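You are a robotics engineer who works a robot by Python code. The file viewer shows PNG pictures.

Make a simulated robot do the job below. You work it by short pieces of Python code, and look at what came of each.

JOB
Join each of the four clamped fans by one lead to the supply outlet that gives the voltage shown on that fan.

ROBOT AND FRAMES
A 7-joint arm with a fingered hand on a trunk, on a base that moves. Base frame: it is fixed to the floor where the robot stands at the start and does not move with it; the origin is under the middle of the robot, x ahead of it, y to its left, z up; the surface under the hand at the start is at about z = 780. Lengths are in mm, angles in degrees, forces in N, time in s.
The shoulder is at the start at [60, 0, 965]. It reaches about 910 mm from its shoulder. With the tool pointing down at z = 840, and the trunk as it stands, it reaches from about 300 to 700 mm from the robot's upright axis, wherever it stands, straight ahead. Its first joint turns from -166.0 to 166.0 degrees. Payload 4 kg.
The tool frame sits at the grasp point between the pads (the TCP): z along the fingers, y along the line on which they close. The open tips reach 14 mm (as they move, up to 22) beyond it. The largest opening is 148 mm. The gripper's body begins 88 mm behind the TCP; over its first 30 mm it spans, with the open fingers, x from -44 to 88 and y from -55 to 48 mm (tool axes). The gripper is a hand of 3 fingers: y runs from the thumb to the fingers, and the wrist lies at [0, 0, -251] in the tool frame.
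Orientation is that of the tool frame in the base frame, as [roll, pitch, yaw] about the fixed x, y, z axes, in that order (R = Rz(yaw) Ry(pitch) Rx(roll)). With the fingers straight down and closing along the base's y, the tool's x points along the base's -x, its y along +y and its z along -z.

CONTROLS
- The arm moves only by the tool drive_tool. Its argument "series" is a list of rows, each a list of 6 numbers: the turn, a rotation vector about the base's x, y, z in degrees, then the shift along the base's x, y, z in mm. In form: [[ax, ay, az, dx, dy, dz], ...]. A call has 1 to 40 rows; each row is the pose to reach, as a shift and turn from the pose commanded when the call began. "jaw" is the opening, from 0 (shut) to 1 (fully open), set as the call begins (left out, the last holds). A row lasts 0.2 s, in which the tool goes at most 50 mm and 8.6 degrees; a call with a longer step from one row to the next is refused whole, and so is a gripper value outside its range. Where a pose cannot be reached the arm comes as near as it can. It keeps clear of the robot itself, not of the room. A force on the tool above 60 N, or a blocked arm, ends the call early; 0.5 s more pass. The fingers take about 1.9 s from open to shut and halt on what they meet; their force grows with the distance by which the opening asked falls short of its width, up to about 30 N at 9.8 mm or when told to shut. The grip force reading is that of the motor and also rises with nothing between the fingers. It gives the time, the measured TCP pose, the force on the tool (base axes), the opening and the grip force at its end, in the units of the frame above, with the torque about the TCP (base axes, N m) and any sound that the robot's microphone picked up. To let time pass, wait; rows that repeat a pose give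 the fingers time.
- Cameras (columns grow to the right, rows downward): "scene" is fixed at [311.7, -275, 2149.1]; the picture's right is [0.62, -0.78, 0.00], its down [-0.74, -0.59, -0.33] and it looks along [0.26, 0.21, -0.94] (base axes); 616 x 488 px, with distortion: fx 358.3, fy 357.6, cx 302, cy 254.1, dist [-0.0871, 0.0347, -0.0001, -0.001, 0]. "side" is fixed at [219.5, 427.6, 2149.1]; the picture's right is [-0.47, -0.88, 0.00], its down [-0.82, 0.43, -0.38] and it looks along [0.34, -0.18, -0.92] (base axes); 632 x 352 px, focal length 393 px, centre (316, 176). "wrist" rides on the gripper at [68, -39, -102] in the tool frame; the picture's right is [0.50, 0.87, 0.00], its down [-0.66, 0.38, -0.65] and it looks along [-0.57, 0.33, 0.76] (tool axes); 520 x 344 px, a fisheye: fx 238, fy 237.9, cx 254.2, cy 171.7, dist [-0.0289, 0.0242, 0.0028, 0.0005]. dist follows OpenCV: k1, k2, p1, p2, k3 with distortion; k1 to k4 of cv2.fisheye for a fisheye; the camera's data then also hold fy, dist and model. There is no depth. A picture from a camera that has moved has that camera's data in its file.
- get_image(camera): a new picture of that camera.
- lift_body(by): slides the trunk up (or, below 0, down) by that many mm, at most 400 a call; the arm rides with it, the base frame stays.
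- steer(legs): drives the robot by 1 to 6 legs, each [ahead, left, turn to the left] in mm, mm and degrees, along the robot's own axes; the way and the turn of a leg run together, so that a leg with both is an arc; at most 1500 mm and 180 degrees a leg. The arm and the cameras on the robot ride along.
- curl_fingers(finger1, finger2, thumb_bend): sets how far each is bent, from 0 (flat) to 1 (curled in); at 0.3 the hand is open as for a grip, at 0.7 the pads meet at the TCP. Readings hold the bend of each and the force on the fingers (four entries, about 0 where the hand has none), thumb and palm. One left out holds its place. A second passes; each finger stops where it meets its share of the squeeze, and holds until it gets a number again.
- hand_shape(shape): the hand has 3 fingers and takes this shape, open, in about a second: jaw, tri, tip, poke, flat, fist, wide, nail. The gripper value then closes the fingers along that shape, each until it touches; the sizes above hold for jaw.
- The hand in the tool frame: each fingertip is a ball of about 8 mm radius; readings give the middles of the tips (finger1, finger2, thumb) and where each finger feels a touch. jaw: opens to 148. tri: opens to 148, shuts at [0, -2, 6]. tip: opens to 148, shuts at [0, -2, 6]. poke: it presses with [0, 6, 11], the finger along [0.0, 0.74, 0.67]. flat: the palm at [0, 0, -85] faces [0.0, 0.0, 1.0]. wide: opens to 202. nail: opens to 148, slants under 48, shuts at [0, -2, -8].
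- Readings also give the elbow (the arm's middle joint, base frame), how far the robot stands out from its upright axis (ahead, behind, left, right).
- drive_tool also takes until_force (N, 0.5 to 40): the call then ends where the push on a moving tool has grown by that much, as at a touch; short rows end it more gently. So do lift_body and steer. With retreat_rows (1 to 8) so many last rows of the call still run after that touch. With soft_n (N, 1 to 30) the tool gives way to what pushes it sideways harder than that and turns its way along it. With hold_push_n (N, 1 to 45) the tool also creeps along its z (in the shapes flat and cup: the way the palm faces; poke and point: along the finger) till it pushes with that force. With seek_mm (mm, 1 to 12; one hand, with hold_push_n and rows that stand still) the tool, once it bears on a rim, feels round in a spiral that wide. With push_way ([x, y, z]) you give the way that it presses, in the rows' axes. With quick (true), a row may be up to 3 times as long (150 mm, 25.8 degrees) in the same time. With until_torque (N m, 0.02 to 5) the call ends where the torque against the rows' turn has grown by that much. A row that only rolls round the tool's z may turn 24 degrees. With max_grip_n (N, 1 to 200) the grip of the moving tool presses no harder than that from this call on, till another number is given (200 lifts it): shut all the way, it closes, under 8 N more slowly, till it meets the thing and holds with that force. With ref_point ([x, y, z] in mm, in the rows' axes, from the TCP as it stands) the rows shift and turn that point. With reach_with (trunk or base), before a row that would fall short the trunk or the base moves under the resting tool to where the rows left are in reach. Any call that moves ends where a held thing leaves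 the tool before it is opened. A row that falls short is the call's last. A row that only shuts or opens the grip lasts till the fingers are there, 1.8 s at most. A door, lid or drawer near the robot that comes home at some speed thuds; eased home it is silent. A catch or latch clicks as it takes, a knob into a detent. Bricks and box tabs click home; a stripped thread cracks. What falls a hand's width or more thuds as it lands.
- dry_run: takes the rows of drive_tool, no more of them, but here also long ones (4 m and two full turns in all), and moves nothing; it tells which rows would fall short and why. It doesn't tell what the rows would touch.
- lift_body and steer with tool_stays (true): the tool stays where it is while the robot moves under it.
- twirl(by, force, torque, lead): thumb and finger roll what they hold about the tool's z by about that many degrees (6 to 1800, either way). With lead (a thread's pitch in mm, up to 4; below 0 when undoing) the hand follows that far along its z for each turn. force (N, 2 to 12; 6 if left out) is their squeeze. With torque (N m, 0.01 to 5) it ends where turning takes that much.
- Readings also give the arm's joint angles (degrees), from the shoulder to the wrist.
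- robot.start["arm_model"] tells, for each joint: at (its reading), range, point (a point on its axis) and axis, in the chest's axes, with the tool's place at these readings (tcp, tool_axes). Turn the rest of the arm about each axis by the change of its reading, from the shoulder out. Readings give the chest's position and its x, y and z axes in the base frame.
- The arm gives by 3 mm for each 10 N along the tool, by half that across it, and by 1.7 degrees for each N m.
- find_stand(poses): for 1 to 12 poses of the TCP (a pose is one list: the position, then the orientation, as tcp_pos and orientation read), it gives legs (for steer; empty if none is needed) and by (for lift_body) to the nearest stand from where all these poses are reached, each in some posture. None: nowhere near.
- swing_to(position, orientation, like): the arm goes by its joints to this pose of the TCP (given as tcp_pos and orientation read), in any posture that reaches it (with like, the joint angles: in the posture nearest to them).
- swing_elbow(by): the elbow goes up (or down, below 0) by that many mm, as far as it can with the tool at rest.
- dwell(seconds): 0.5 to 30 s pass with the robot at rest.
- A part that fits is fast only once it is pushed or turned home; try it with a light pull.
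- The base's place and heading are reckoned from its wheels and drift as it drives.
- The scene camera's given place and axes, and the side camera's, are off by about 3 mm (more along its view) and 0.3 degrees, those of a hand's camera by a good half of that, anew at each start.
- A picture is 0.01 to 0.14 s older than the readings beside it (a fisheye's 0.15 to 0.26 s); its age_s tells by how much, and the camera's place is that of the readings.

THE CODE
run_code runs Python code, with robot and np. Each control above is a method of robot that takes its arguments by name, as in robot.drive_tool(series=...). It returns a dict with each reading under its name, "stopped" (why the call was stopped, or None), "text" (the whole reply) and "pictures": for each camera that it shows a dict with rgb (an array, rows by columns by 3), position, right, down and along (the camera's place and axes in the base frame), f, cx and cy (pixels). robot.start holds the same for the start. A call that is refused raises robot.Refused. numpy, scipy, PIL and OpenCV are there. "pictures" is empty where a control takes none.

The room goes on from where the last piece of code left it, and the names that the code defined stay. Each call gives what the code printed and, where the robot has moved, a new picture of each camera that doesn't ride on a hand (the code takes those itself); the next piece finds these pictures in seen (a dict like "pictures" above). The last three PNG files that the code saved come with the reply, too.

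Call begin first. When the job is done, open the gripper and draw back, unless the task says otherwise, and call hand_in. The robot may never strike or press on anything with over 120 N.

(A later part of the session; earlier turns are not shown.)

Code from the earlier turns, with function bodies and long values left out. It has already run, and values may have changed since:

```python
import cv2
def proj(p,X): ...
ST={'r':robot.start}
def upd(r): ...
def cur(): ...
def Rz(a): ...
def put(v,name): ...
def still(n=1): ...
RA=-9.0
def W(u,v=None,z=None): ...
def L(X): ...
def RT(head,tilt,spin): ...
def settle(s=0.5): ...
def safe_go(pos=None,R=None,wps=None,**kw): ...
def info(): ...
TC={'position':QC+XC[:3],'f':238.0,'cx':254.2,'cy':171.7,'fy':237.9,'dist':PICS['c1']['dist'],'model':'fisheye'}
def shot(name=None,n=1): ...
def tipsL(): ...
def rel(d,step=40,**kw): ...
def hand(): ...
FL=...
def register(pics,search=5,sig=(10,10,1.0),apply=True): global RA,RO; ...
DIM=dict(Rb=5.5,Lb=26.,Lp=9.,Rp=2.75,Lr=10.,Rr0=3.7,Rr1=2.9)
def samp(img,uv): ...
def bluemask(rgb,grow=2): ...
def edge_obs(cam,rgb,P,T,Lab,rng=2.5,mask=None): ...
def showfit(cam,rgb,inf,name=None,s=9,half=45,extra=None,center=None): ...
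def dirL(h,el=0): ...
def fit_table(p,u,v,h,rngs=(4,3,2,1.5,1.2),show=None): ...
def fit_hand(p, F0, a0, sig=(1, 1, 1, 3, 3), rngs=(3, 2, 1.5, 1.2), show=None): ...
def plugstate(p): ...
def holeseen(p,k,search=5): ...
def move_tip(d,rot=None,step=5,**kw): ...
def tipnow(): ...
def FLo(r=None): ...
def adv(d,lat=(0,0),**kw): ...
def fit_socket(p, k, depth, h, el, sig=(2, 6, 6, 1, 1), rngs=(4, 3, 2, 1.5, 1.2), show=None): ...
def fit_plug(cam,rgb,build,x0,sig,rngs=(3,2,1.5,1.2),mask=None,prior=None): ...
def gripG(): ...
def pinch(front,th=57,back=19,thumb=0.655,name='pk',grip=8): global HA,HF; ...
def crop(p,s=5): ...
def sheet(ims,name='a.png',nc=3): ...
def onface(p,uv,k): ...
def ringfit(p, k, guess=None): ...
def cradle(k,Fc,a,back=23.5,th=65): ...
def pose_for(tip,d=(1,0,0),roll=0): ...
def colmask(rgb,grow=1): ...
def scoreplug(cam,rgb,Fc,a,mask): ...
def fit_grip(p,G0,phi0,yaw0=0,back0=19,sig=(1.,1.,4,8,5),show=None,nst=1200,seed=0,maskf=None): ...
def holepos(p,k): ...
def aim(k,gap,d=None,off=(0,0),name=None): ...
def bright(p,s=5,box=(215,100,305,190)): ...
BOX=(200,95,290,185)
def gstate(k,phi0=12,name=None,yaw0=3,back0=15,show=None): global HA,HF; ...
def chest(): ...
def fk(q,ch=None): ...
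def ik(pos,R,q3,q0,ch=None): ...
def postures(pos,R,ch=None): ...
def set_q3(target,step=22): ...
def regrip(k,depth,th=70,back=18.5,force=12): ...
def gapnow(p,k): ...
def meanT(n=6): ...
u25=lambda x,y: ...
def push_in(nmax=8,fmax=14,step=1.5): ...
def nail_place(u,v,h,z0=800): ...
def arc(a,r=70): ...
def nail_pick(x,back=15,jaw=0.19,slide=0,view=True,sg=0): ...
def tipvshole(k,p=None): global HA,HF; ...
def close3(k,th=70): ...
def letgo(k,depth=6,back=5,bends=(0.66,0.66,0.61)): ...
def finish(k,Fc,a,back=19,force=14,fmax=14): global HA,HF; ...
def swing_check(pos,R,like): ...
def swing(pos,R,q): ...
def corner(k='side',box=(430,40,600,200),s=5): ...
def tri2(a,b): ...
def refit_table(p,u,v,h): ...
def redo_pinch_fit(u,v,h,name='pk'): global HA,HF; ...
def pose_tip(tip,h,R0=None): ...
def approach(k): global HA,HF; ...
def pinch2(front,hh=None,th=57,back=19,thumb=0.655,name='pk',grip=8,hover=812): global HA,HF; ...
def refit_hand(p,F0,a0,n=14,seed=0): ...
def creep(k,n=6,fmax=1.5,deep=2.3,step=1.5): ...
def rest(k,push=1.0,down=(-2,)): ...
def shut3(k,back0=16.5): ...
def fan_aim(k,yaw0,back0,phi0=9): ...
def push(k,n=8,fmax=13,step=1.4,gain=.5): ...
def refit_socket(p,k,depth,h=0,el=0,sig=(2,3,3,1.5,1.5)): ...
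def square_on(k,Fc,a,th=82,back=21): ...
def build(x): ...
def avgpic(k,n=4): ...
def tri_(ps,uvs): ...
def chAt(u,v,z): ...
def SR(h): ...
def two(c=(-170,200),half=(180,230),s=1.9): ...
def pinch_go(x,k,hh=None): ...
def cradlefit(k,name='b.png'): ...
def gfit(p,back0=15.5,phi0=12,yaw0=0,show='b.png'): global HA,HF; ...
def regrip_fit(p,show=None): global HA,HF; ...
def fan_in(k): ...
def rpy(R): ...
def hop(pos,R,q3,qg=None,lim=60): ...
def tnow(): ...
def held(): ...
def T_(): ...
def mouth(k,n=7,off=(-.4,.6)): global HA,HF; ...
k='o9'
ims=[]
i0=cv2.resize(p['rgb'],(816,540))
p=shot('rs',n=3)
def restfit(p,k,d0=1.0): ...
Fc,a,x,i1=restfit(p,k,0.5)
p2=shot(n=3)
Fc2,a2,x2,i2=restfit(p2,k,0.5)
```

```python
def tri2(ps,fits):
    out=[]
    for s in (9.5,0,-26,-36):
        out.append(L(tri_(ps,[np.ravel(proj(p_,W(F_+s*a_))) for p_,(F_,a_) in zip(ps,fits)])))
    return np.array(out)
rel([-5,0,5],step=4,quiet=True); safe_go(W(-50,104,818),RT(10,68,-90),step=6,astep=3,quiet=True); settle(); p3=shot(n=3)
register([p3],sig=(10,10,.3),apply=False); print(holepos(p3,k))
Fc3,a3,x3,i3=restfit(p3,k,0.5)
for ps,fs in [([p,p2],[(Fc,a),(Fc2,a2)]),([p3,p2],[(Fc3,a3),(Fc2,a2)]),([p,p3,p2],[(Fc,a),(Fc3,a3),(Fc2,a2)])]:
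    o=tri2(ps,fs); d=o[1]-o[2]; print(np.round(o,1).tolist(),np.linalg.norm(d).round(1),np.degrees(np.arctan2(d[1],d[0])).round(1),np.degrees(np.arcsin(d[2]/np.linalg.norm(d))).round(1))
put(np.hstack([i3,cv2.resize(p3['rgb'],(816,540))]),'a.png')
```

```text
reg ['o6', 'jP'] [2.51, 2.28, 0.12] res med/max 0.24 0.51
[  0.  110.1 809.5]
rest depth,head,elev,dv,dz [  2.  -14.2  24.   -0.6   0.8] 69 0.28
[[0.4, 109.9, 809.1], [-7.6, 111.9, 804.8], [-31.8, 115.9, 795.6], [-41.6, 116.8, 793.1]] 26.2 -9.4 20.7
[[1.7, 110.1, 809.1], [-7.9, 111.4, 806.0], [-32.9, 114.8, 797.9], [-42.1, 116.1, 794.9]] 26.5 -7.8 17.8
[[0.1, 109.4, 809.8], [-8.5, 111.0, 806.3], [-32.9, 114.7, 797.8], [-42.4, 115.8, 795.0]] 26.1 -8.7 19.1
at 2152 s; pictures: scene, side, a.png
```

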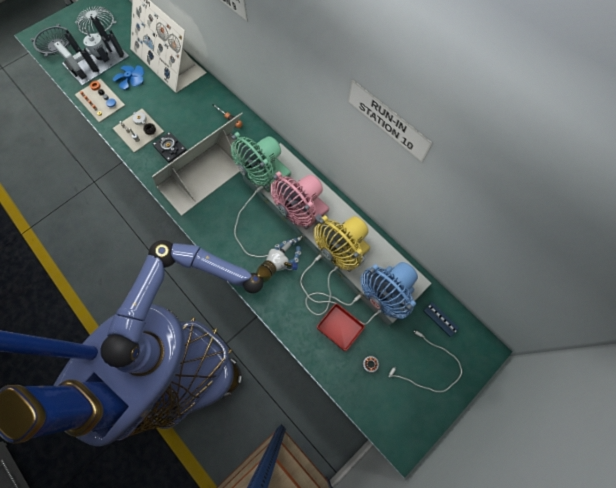

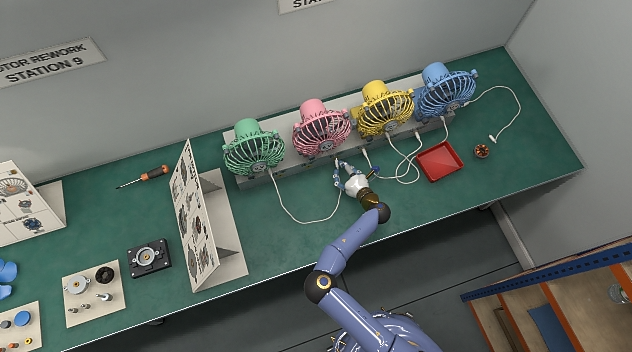

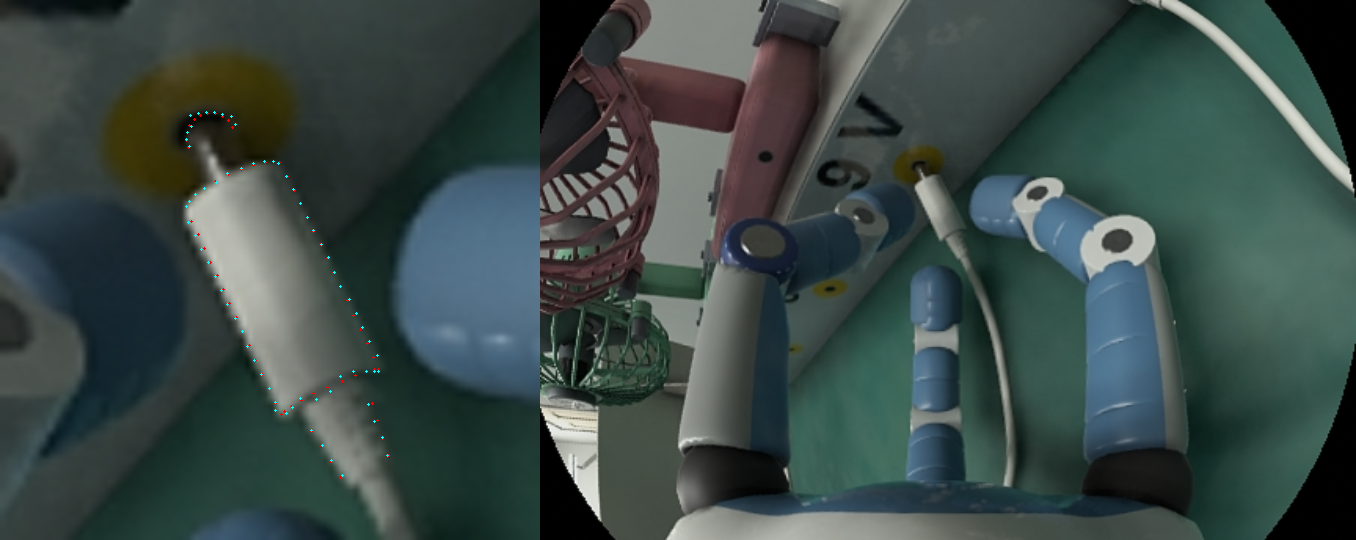

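```python
Fc=np.array([-8.3,111.3,805.8]); a=dirL(-8.7,19.5)
ims=cradle(k,Fc,a,back=23.5)
F_,a_=cradlefit(k); put(np.hstack(ims),'a.png')
```

```text
[-32.4  98.3 790.  -32.4 136.6 790.9] False
[-30.5 101.2 789.8 -30.6 131.3 790.5]
tips [[10.4, 6.2, 6.0], [-10.0, 5.5, 6.1], [-0.2, -26.1, 6.1]] bend [0.68, 0.68, 0.61] ff [0.1, 0.0, 0.1, 0.0, 0.0, 0.0] gf 0.3 F [-0.9, -0.6, 0.0] touch None
[-29.3 105.6 792.6 -28.9 126.  793.1]
move [-0.9 -5.2  7.4]
[-31.7 101.6 797.9 -31.2 122.  798.4]
socket fit depth,head,elev,dv,dz [1.6, -1.2, -2.2, -1.1, -1.3] 35 0.34
[ 0.1 -1.5  3.2 -0.9  1.5] 39 0.34 back 22.7 off [  0.6   1.2 -10. ]
at 2162 s; pictures: scene, side, b.png, a.png
```

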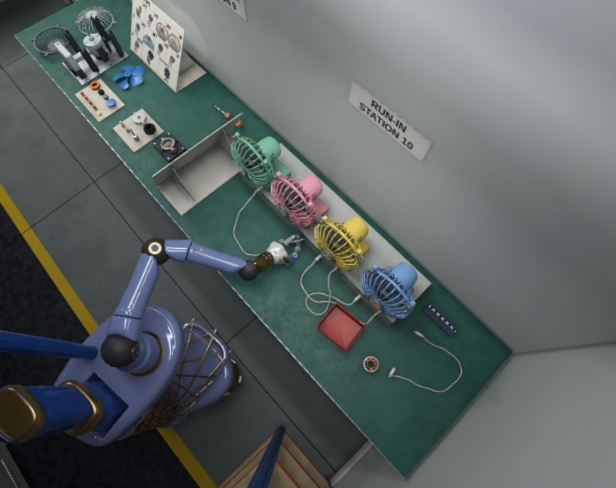

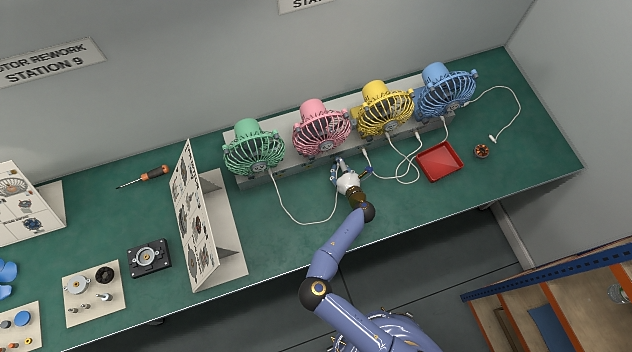

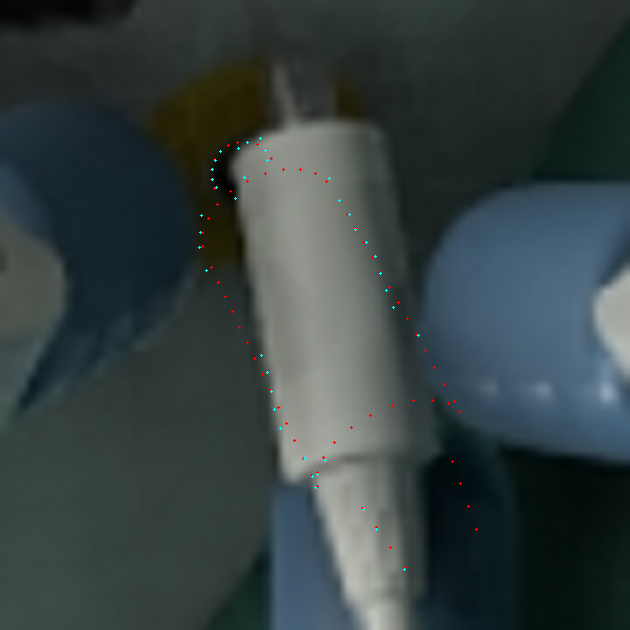

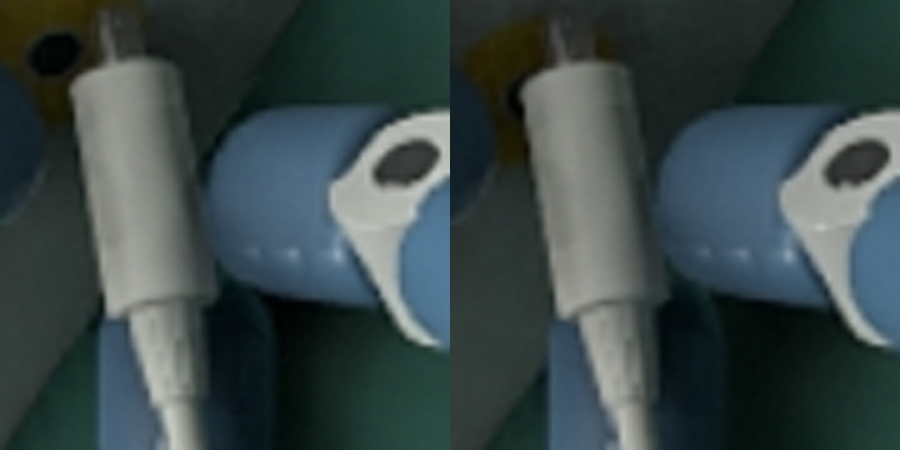

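```python
p=shot(n=3); t=np.array(ST['r']['fingertips']); m=(t[0]+t[1])/2; print(t,m)
def cradlefree(p):
    t=np.array(ST['r']['fingertips']); m=(t[0]+t[1])/2; hs=(t[0,0]-t[1,0])/2; best=None
    for ph in (10,20,30):
        for yw in (0,12,24,36):
            for bk in (14,19,24):
                def build(x):
                    ph_,yw_=np.radians(x[3]),np.radians(x[4]); a=np.array([np.sin(yw_),-np.sin(ph_)*np.cos(yw_),np.cos(ph_)*np.cos(yw_)])
                    up=np.array([0,-np.cos(ph_),-np.sin(ph_)]); hh=np.sqrt(max(14**2-(hs*np.cos(yw_))**2,1))
                    return m+x[0]*np.array([1,0,0])+(hh+x[1])*up+x[2]*a,a
                x,inf=fit_plug(TC,p['rgb'],build,[0,0,bk,ph,yw],np.array((1,1,4,8,8.)),(4,3,2,1.5,1.2)); s=inf['n']-40*inf['rms']
                if best is None or s>best[0]: best=(s,x,inf,build(x))
    s,x,inf,(F_,a_)=best; print('cradle dx,dup,back,phi,yaw',np.round(x,1),inf['n'],round(inf['rms'],2)); showfit(TC,p['rgb'],inf,'b.png',s=8); return F_,a_
HF,HA=cradlefree(p); print(plugstate(p)); put(cv2.resize(p['rgb'],(1040,688)),'a.png')
```

```text
[[ 10.4   6.2   6. ]
 [-10.    5.5   6.1]
 [ -0.2 -26.1   6.1]] [0.2 5.8 6. ]
cradle dx,dup,back,phi,yaw [-0.2 -0.2 22.7 32.  27.4] 52 0.24
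(array([ -3.8,  96.3, 812.9]), array([ 0.9, -0.5,  0.1]))
at 2162 s; pictures: b.png, a.png
```

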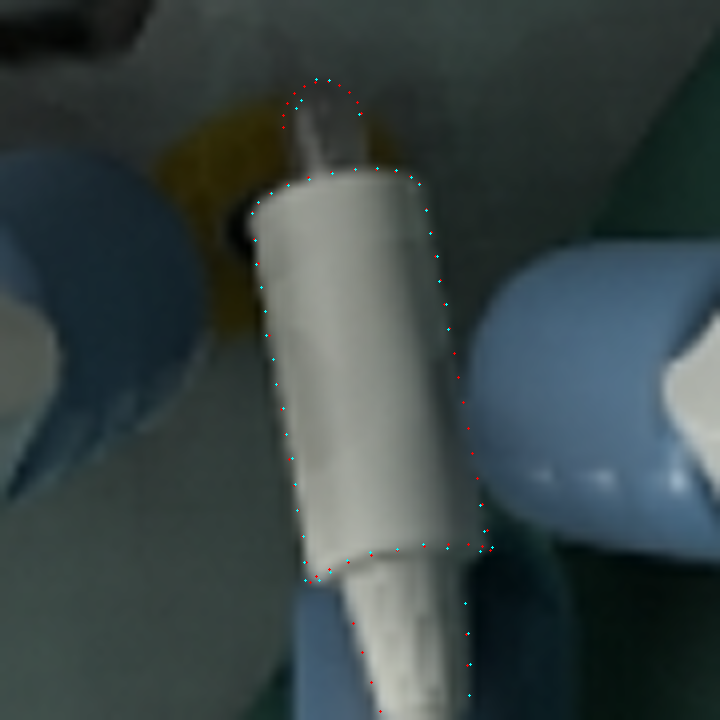

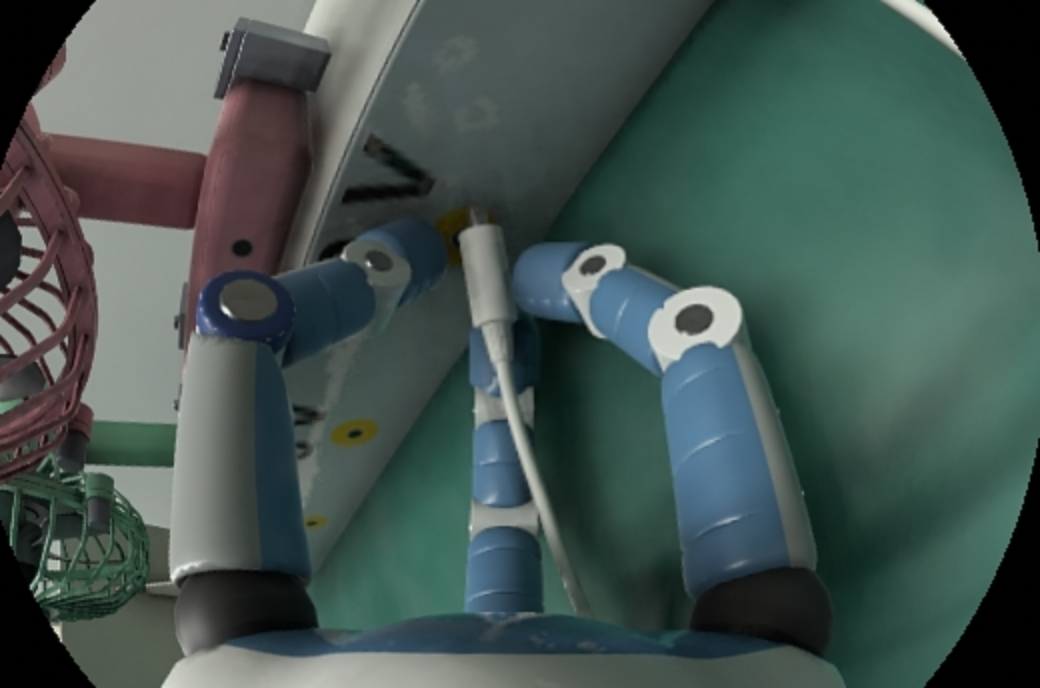

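```python
def turn_about(pt_tool,rotL,shift=(0,0,0),astep=1.5,**kw):
    p_,R_=cur(); ref=R_@np.array(pt_tool,float); rot=Rz(RA)@np.array(rotL,float); d=Rz(RA)@np.array(shift,float)
    n=max(1,int(np.ceil(max(np.linalg.norm(rot)/astep,np.linalg.norm(d)/1.5))))
    return upd(robot.drive_tool(series=[[float(x) for x in np.r_[rot,d]*i/n] for i in range(1,n+1)],ref_point=[float(x) for x in ref],**kw))
turn_about(m,[0,0,-18],shift=(0.5,-1,0)); settle(); print(tipsL()); p=shot(n=3); HF,HA=cradlefree(p); print(plugstate(p)); put(cv2.resize(p['rgb'],(1040,688)),'a.png')
```

```text
[[-33.1  99.8 798.1]
 [-26.5 119.1 798.8]
 [-16.9 105.6 827.4]]
cradle dx,dup,back,phi,yaw [ 0.1  0.1 21.4 30.6 17.5] 52 0.19
(array([ -6. ,  91.3, 811.2]), array([ 0.8, -0.6,  0.1]))
at 2166 s; pictures: scene, side, b.png, a.png
```

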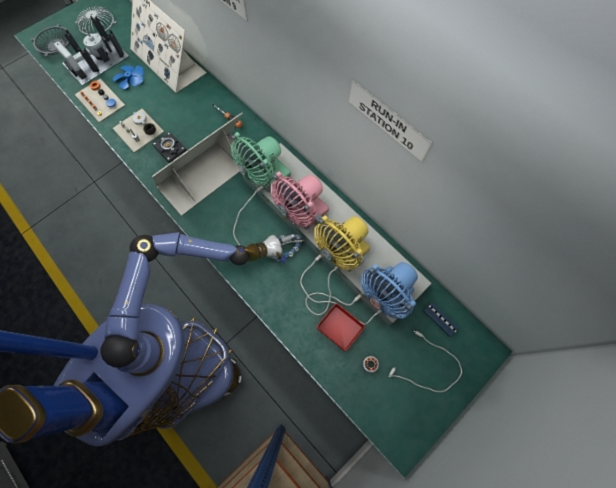

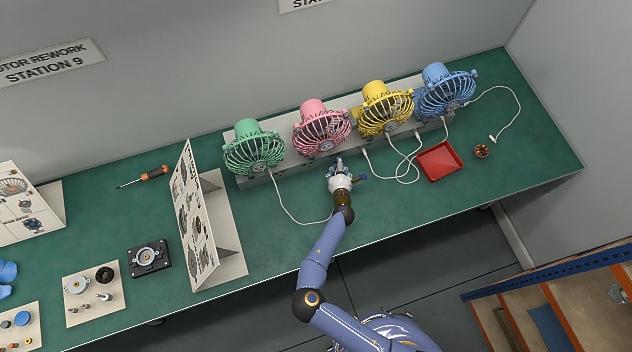

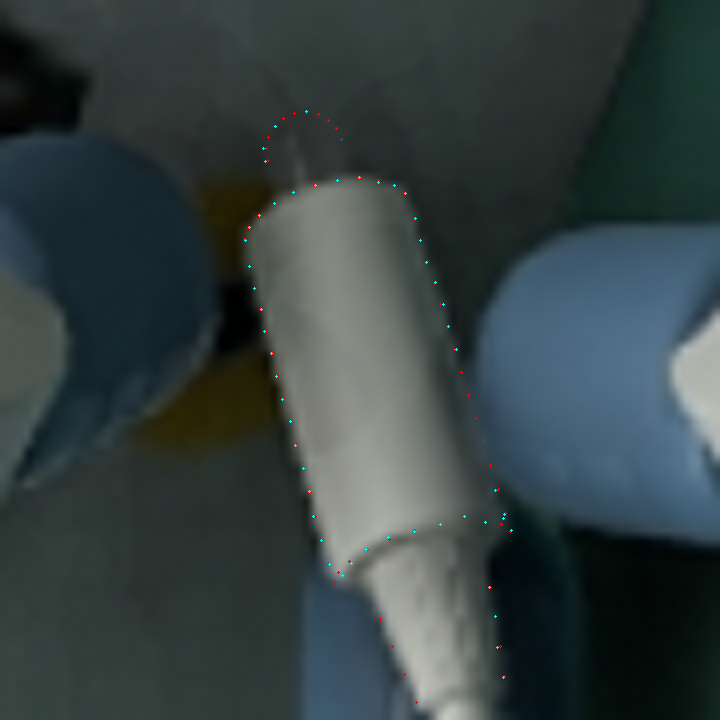

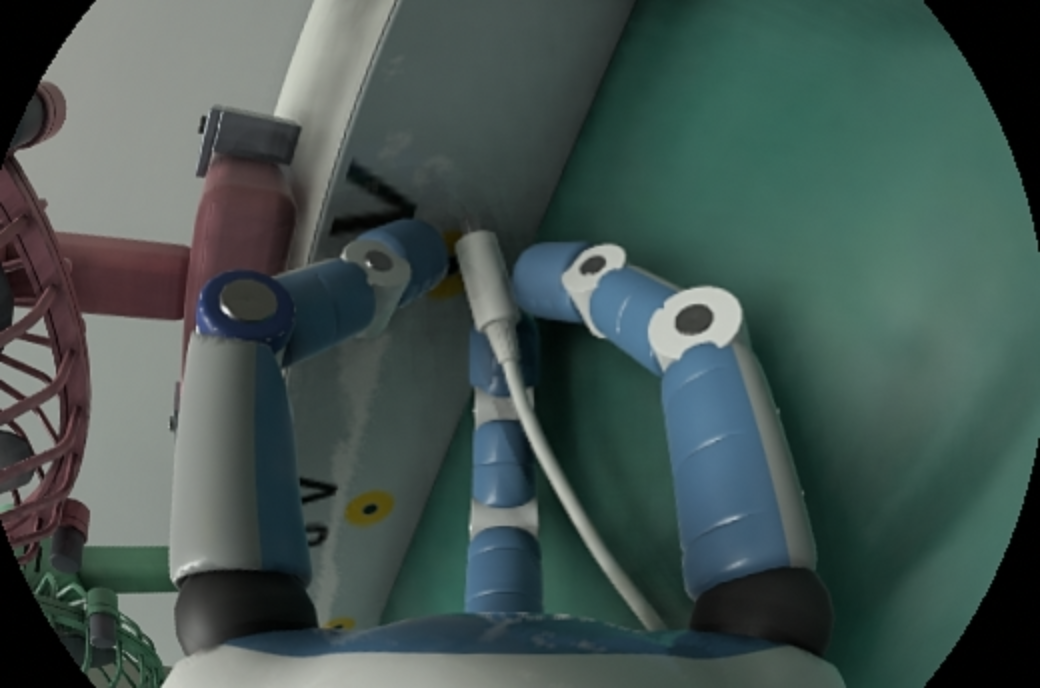

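```python
turn_about(m,[0,0,-7],shift=(-1,12,0)); settle(); print(tipsL()); p=shot(n=3); HF,HA=cradlefree(p); print(plugstate(p)); put(cv2.resize(p['rgb'],(1040,688)),'a.png')
```

```text
[[-33.6 111.9 799.3]
 [-24.6 130.2 800. ]
 [-16.8 115.6 828.6]]
cradle dx,dup,back,phi,yaw [ 0.1  0.1 21.4 28.   9. ] 56 0.18
(array([ -4.4, 104. , 811.1]), array([ 0.8, -0.6,  0.1]))
at 2168 s; pictures: scene, side, b.png, a.png
```

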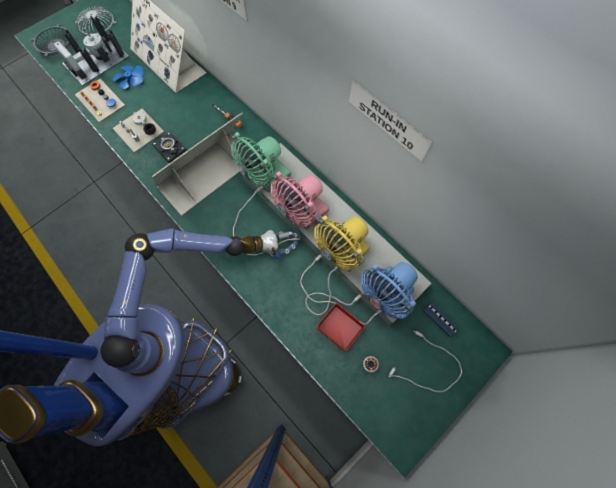

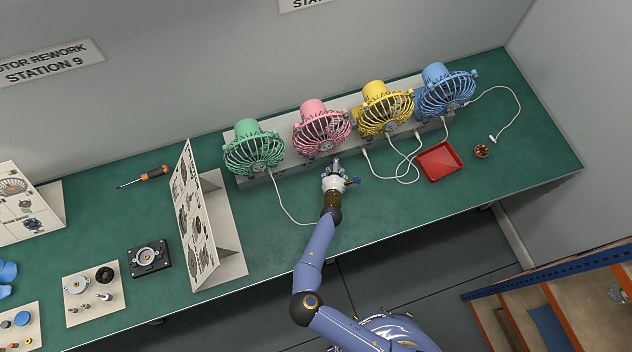

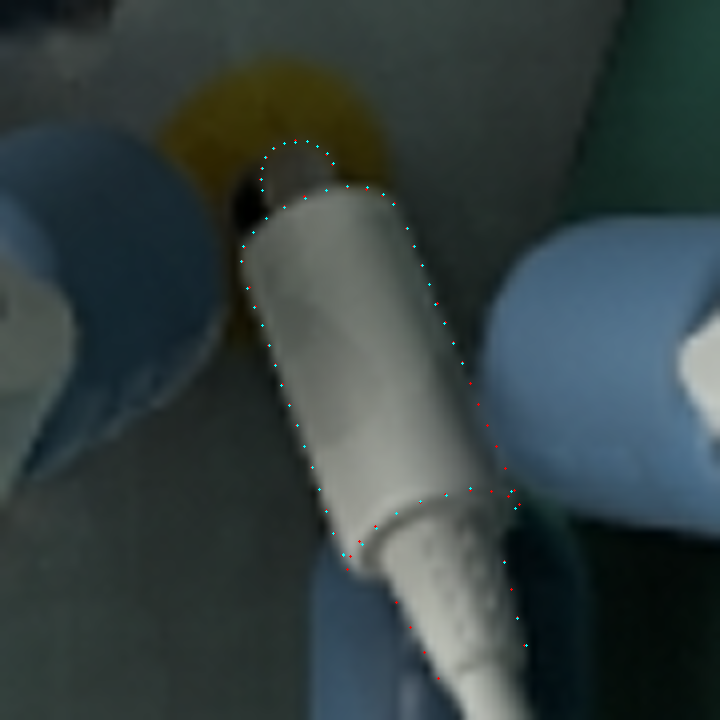

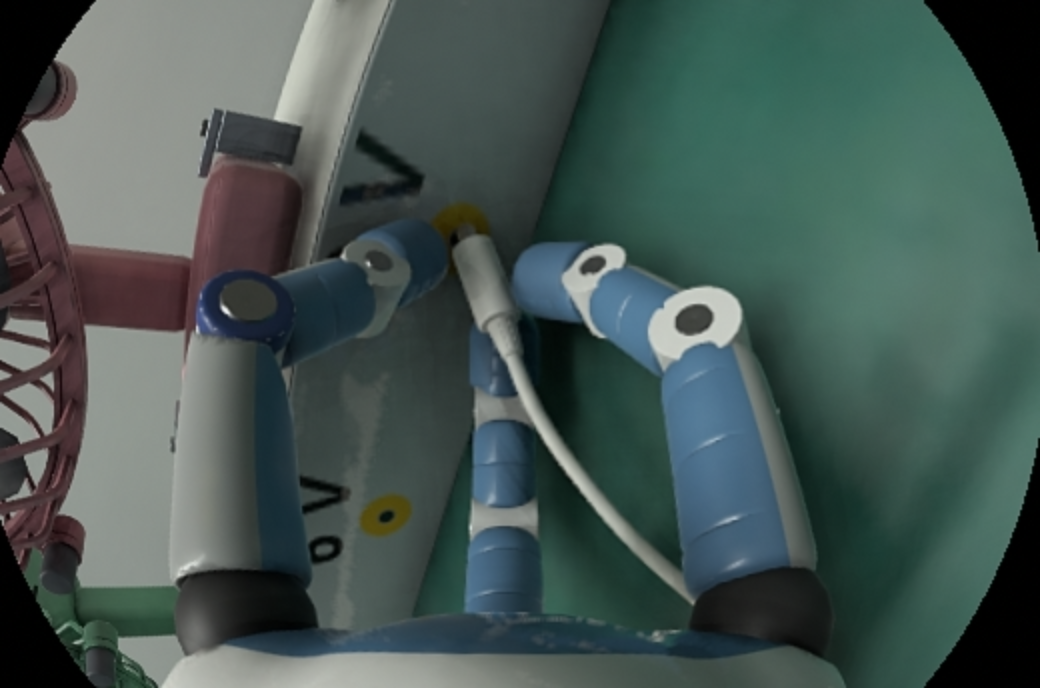

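```python
turn_about(m,[0,0,-5],shift=(-1.5,1,0)); settle()
upd(robot.drive_tool(series=still(6),jaw=0,max_grip_n=5)); settle(); hand(); print(FLo()); p=shot(n=3)
HF,HA,inf=fit_grip(p,gripG()+[-.5,.5,0],14,yaw0=2,back0=15.5,sig=(1,1,2,6,4),show='b.png'); print(plugstate(p)); put(cv2.resize(p['rgb'],(1040,688)),'a.png')
```

```text
tips [[5.1, 2.8, 6.3], [-5.6, 3.6, 6.0], [0.1, -20.1, 6.5]] bend [0.71, 0.71, 0.63] ff [3.7, 4.4, 0.1, 0.1, 4.2, 0.0] gf 5.1 F [0.2, 0.6, 0.1] touch [[1.1, -0.8, 5.1], [-1.9, -1.1, 5.0], [0.4, -14.0, 6.3]]
[-0.3  0.1 -0.1]
grip fit dx,dup,back,phi,yaw [0.4, 0.2, 16.9, 11.1, 1.4] 31 0.14 score 160
(array([ -4.4, 106.7, 805.8]), array([ 0.8, -0.5, -0.2]))
at 2172 s; pictures: scene, side, b.png, a.png
```

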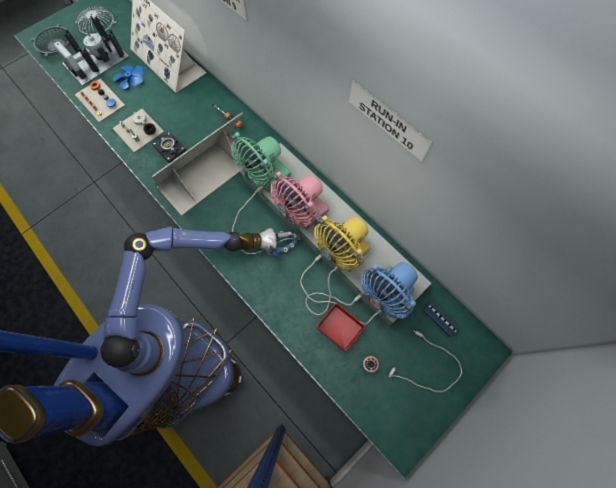

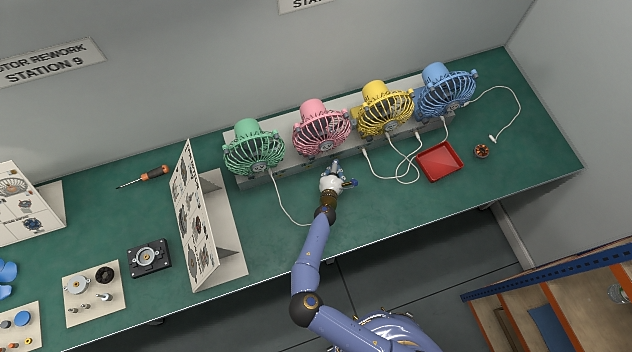

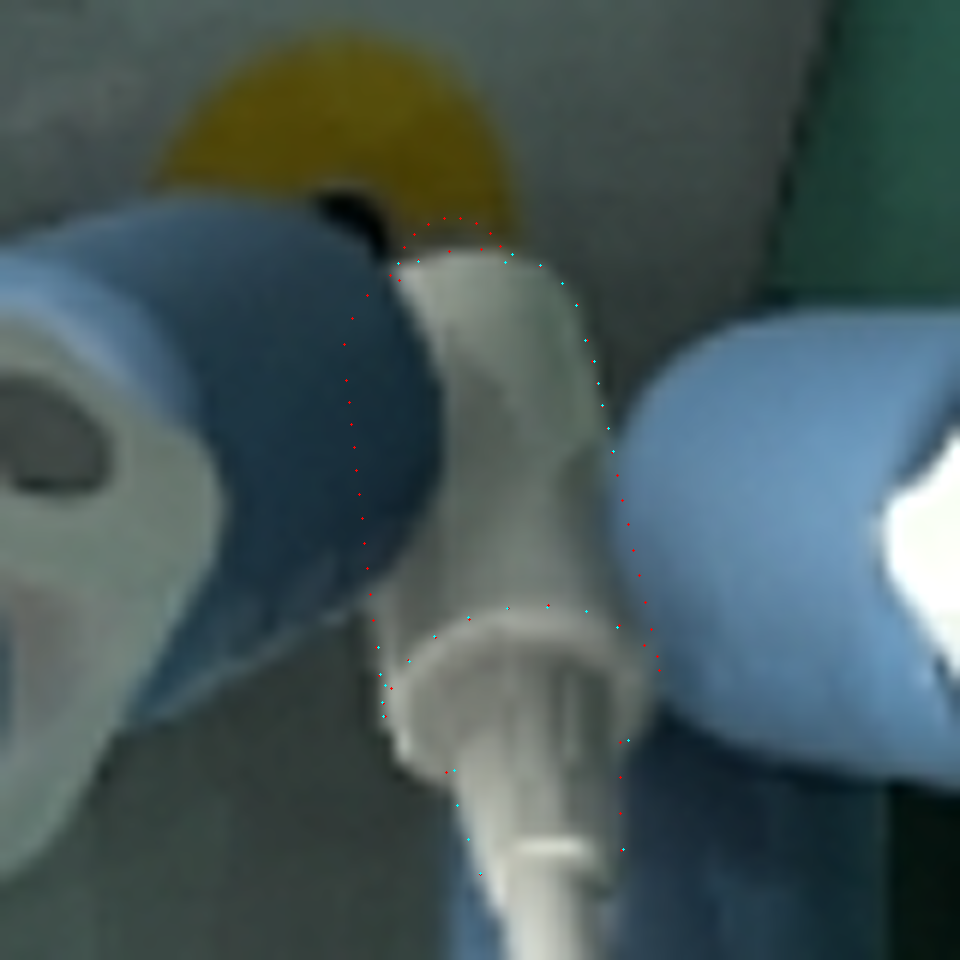

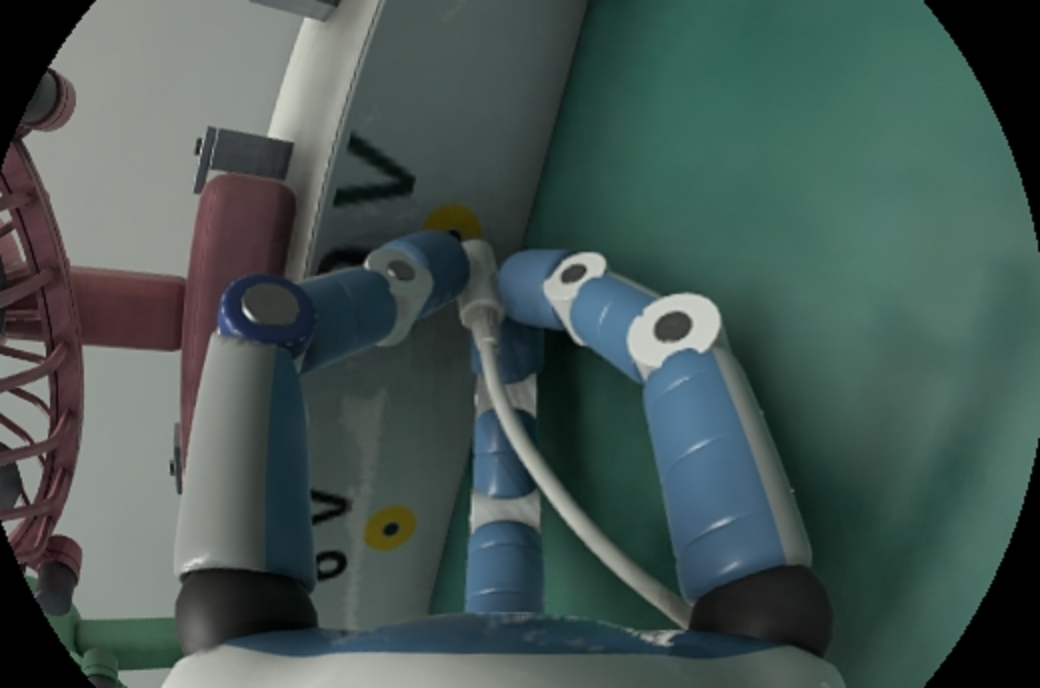

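```python
upd(robot.drive_tool(series=still(4),jaw=0,max_grip_n=12)); settle(); hand()
move_tip([-10,0,4]); 
T2,R2=pose_tip((-14,110.6,809.5),0); safe_go(T2,R2,step=6,astep=3,quiet=True); settle(); 
move_tip([0,0,0],rot=[0,-7,0]); settle(); hand(); info(); print(FLo())
p=shot(n=3); register([p],sig=(10,10,.3),apply=False)
HF,HA,inf=fit_grip(p,gripG()+[-.5,.5,0],11,yaw0=0,back0=16.5,sig=(1,1,1.5,4,3),show='b.png'); print(plugstate(p),holepos(p,k)); put(cv2.resize(p['rgb'],(1040,688)),'a.png')
```

```text
tips [[4.9, 2.3, 4.8], [-4.8, 3.1, 4.1], [-0.1, -19.6, 6.5]] bend [0.71, 0.71, 0.63] ff [10.1, 10.3, 0.1, 0.0, 11.1, 0.0] gf 12.5 F [0.0, -0.5, 0.0] touch [[0.8, -0.7, 4.6], [-1.7, -1.4, 5.6], [-0.2, -14.0, 5.4]]
tips [[4.9, 2.3, 4.8], [-5.2, 1.9, 5.0], [-0.2, -18.7, 5.3]] bend [0.71, 0.71, 0.63] ff [9.3, 10.6, 0.0, 0.1, 12.9, 0.0] gf 11.9 F [-0.7, -0.8, 0.0] touch [[1.1, -2.7, 5.1], [-1.8, -2.6, 4.5], [0.0, -14.8, 6.6]]
L tcp [-45.7 107.5 808.2] elbow [-465.   357.3  975.7] wrist [-284.5  103.3  885.3] q [-32.1, 92.1, -73.4, 101.5, -6.0, -59.2, -98.2] base [-37.5, 225.1, 0.7]
[ 0.3  0.2 -0.4]
reg ['o6', 'o9', 'jP'] [2.86, 0.22, 0.33] res med/max 0.38 1.65
grip fit dx,dup,back,phi,yaw [0.3, 1.1, 17.2, 6.9, 2.4] 24 0.22 score 107
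(array([-12.1, 106.8, 809.5]), array([ 1. , -0. , -0.2])) [  0.  108.9 809.8]
at 2179 s; pictures: scene, side, b.png, a.png
```

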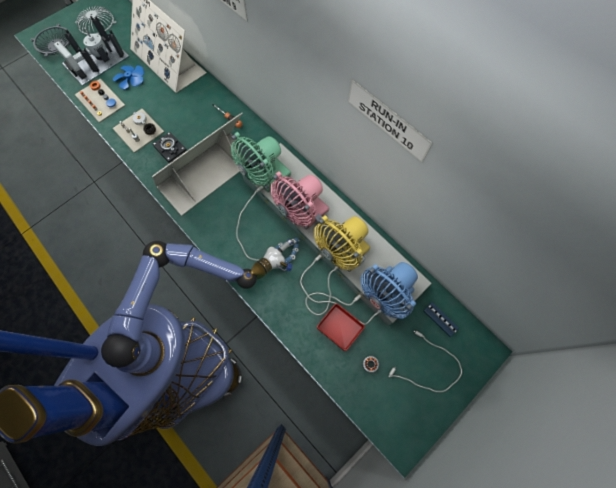

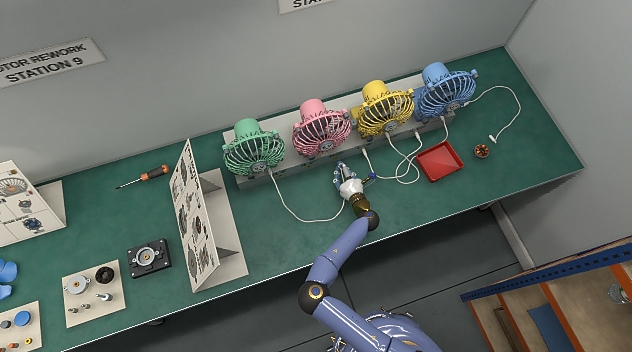

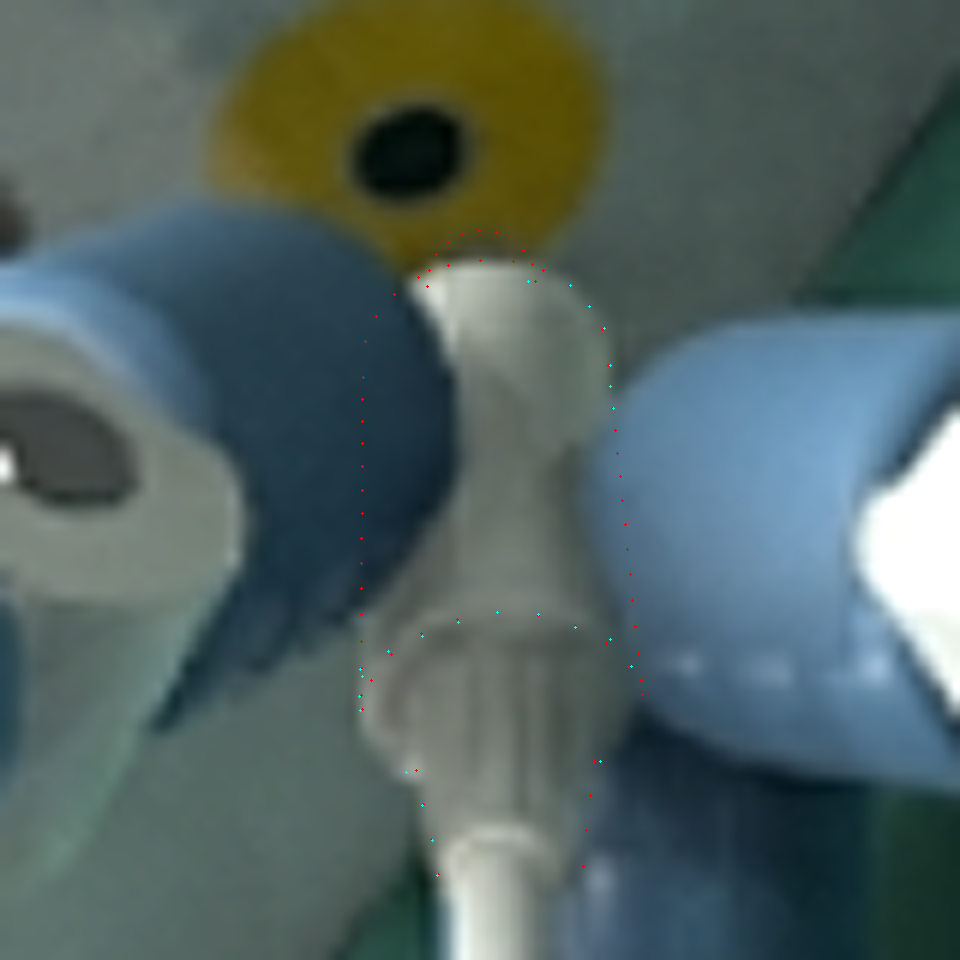

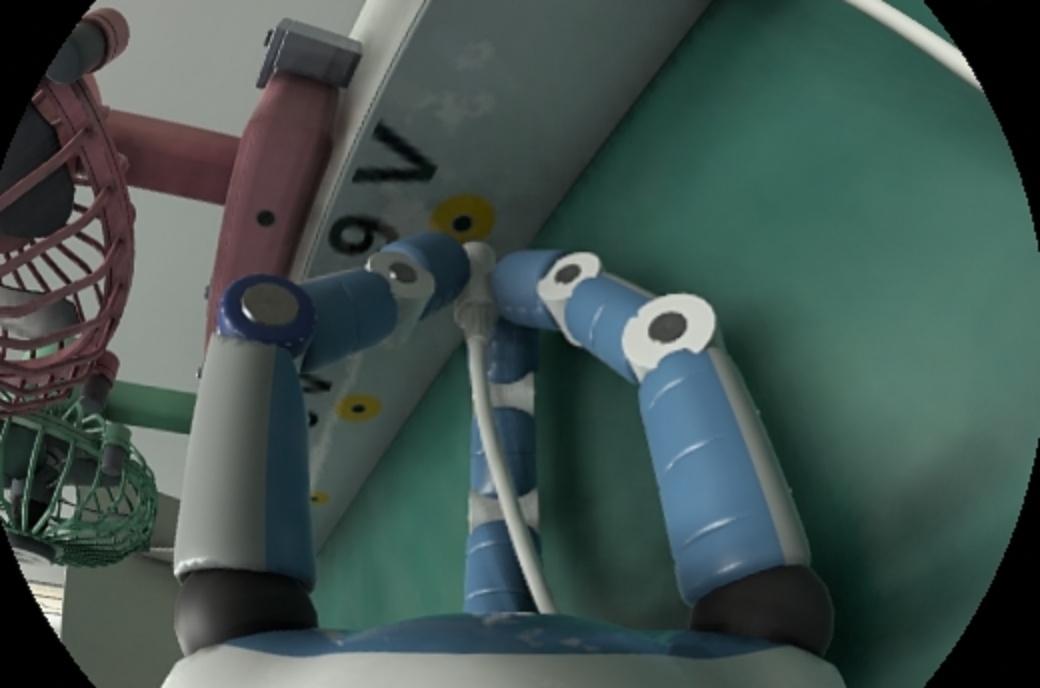

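```python
z0=L(cur()[0])[2]
r=rel([0,0,-14],step=1,until_force=1.5,quiet=True); print(r['stopped'],z0-L(cur()[0])[2],FLo()); hand()
rel([0,0,z0-L(cur()[0])[2]],step=3,quiet=True); settle(); info()
```

```text
stopped in row 14: the force on the tool changed by as much as was asked; the commanded pose now lies on the row's line, as far along as the tool got 13.5 [-1.1 -0.2  1.6]
tips [[5.3, 0.8, 5.0], [-5.2, 1.9, 5.0], [-0.2, -18.7, 5.3]] bend [0.71, 0.71, 0.63] ff [9.0, 12.6, 0.0, 0.0, 14.3, 0.0] gf 11.5 F [-1.1, 0.0, 1.6] touch [[1.4, -1.9, 5.2], [-2.5, -2.3, 5.3], [-0.3, -14.6, 5.5]]
L tcp [-46.  108.5 809. ] elbow [-469.5  359.9  979.4] wrist [-284.8  104.3  886.1] q [-32.3, 91.9, -73.4, 101.8, -6.2, -59.2, -98.2] base [-37.5, 225.1, 0.7]
at 2184 s; pictures: scene, side
```

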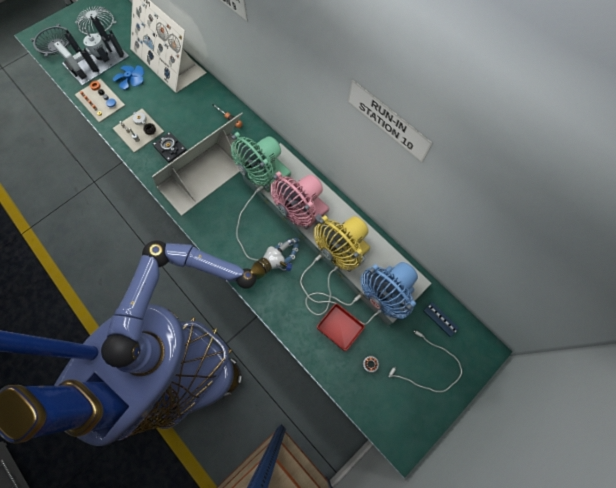

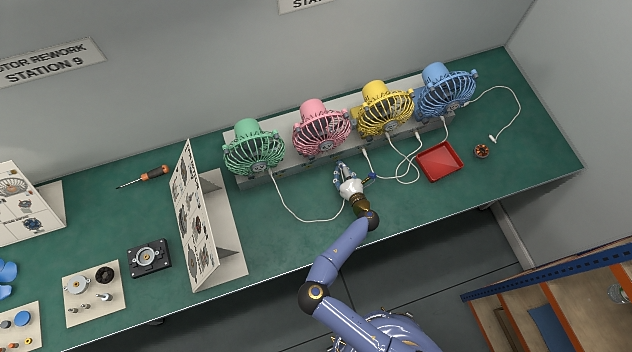

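```python
move_tip([0,0,0],rot=[0,-4,0],until_force=2); settle()
p=shot(n=3); register([p],sig=(10,10,.3),apply=False)
HF,HA,inf=fit_grip(p,gripG()+[-.5,.5,0],7,yaw0=0,back0=16.5,sig=(1,1,1.5,4,3)); t,a=plugstate(p); h=holepos(p,k); print(t,a*100,h)
c,rad,n=ringfit(p,k); print('ring',c,rad,n)
move_tip(np.array([-6,110.3,808.5])-t); settle(); print(FLo())
p=shot(n=3); register([p],sig=(10,10,.3),apply=False)
HF,HA,inf=fit_grip(p,gripG()+[-.5,.5,0],7,yaw0=0,back0=16.5,sig=(1,1,1.5,4,3),show='b.png'); t,a=plugstate(p); h=holepos(p,k); print(t,a*100,h, ringfit(p,k))
```

```text
reg ['o5', 'o6', 'o9', 'jP'] [1.15, 0.11, 0.33] res med/max 0.22 1.77
grip fit dx,dup,back,phi,yaw [-0.5, 1.1, 16.6, 4.8, -0.3] 26 0.21 score 117
[-14.7 109.4 810.6] [ 98.7   2.2 -16. ] [  0.  109.9 809.1]
ring [  0.  109.8 809.4] 11.262133906785351 41
[ 0.1  0.1 -0.4]
reg ['o6', 'jP'] [1.55, 0.72, 0.08] res med/max 0.85 1.98
grip fit dx,dup,back,phi,yaw [-0.3, 1.2, 16.7, 7.0, 3.5] 33 0.24 score 143
[ -4.5 109.3 809.8] [ 99.2  -4.3 -12.2] [  0.  109.6 809.6] (array([  0. , 109.5, 809.9]), np.float64(11.188473208020755), 35)
at 2187 s; pictures: scene, side, b.png
```

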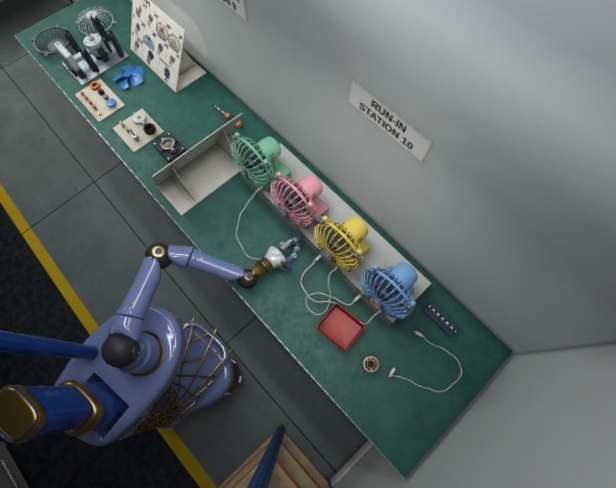

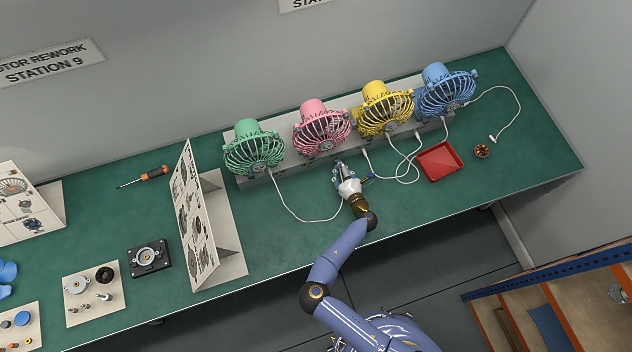

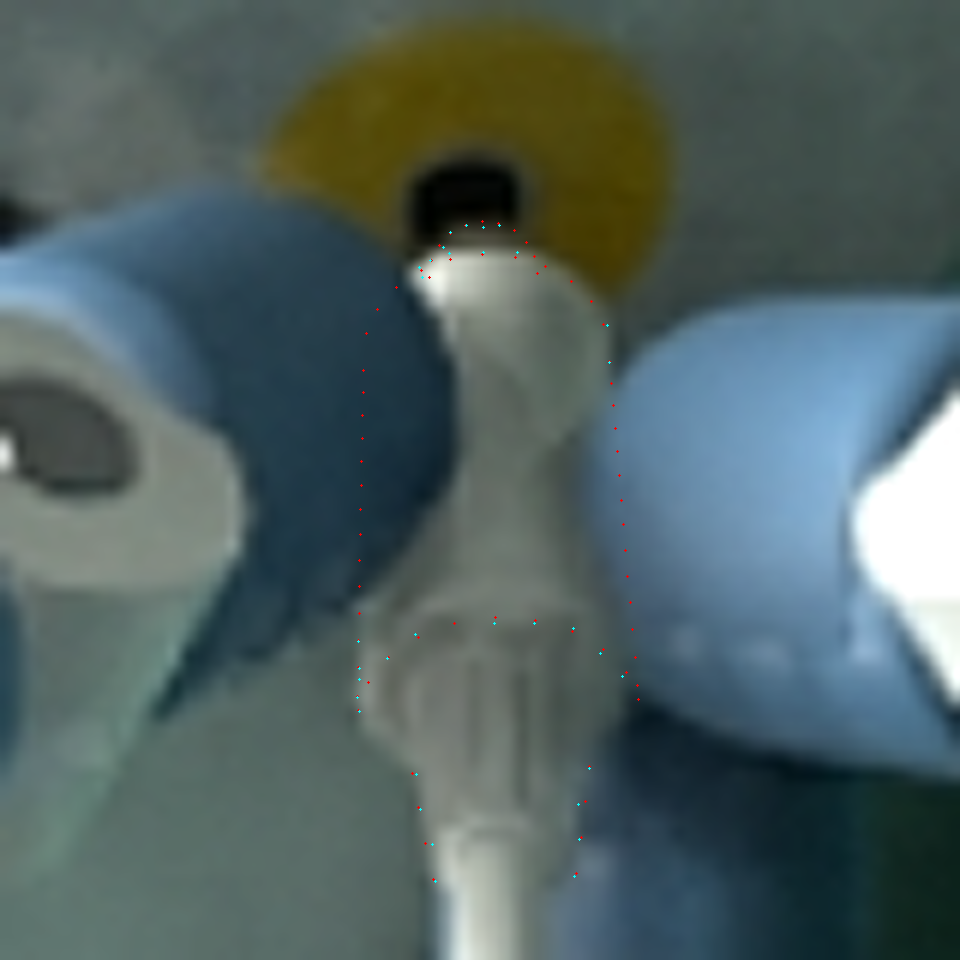

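```python
ims=[]
for i in range(7):
    adv(1.4,(0.15,-0.25)); 
    if i>=2: ims.append(bright(shot(n=2),box=BOX))
    if -FLo()[0]>2.2: break
put(np.hstack(ims[-4:]),'a.png')
p=shot(n=3); print(holepos(p,k),tipnow())
```

```text
tip [ -4.2 109.9 809.8] F [-0.   0.1 -0.7] tips [  5.5   2.8   5.7  -5.2   1.9   5.   -0.2 -18.7   5.3] ff [ 8.5  9.6 13.5]  
tip [ -1.6 109.9 808.3] F [-0.1 -0.   0. ] tips [  5.5   2.8   5.7  -5.2   1.9   5.   -0.2 -18.7   5.3] ff [ 8.5  9.7 13.4]  
tip [ -0.6 110.5 809.6] F [-2.  -0.6  1.6] tips [  5.5   2.8   5.7  -5.    1.5   6.1  -0.2 -18.7   5.3] ff [ 8.7  9.5 15.1]  
tip [  0.8 110.2 809.5] F [-2.8 -0.6  2.1] tips [  5.5   2.8   5.7  -5.    1.5   6.1  -0.2 -18.7   5.3] ff [ 8.8  9.6 15.8]  
[  0.  109.7 809.7] [  0.8 110.2 809.5]
at 2191 s; pictures: scene, side, a.png
```

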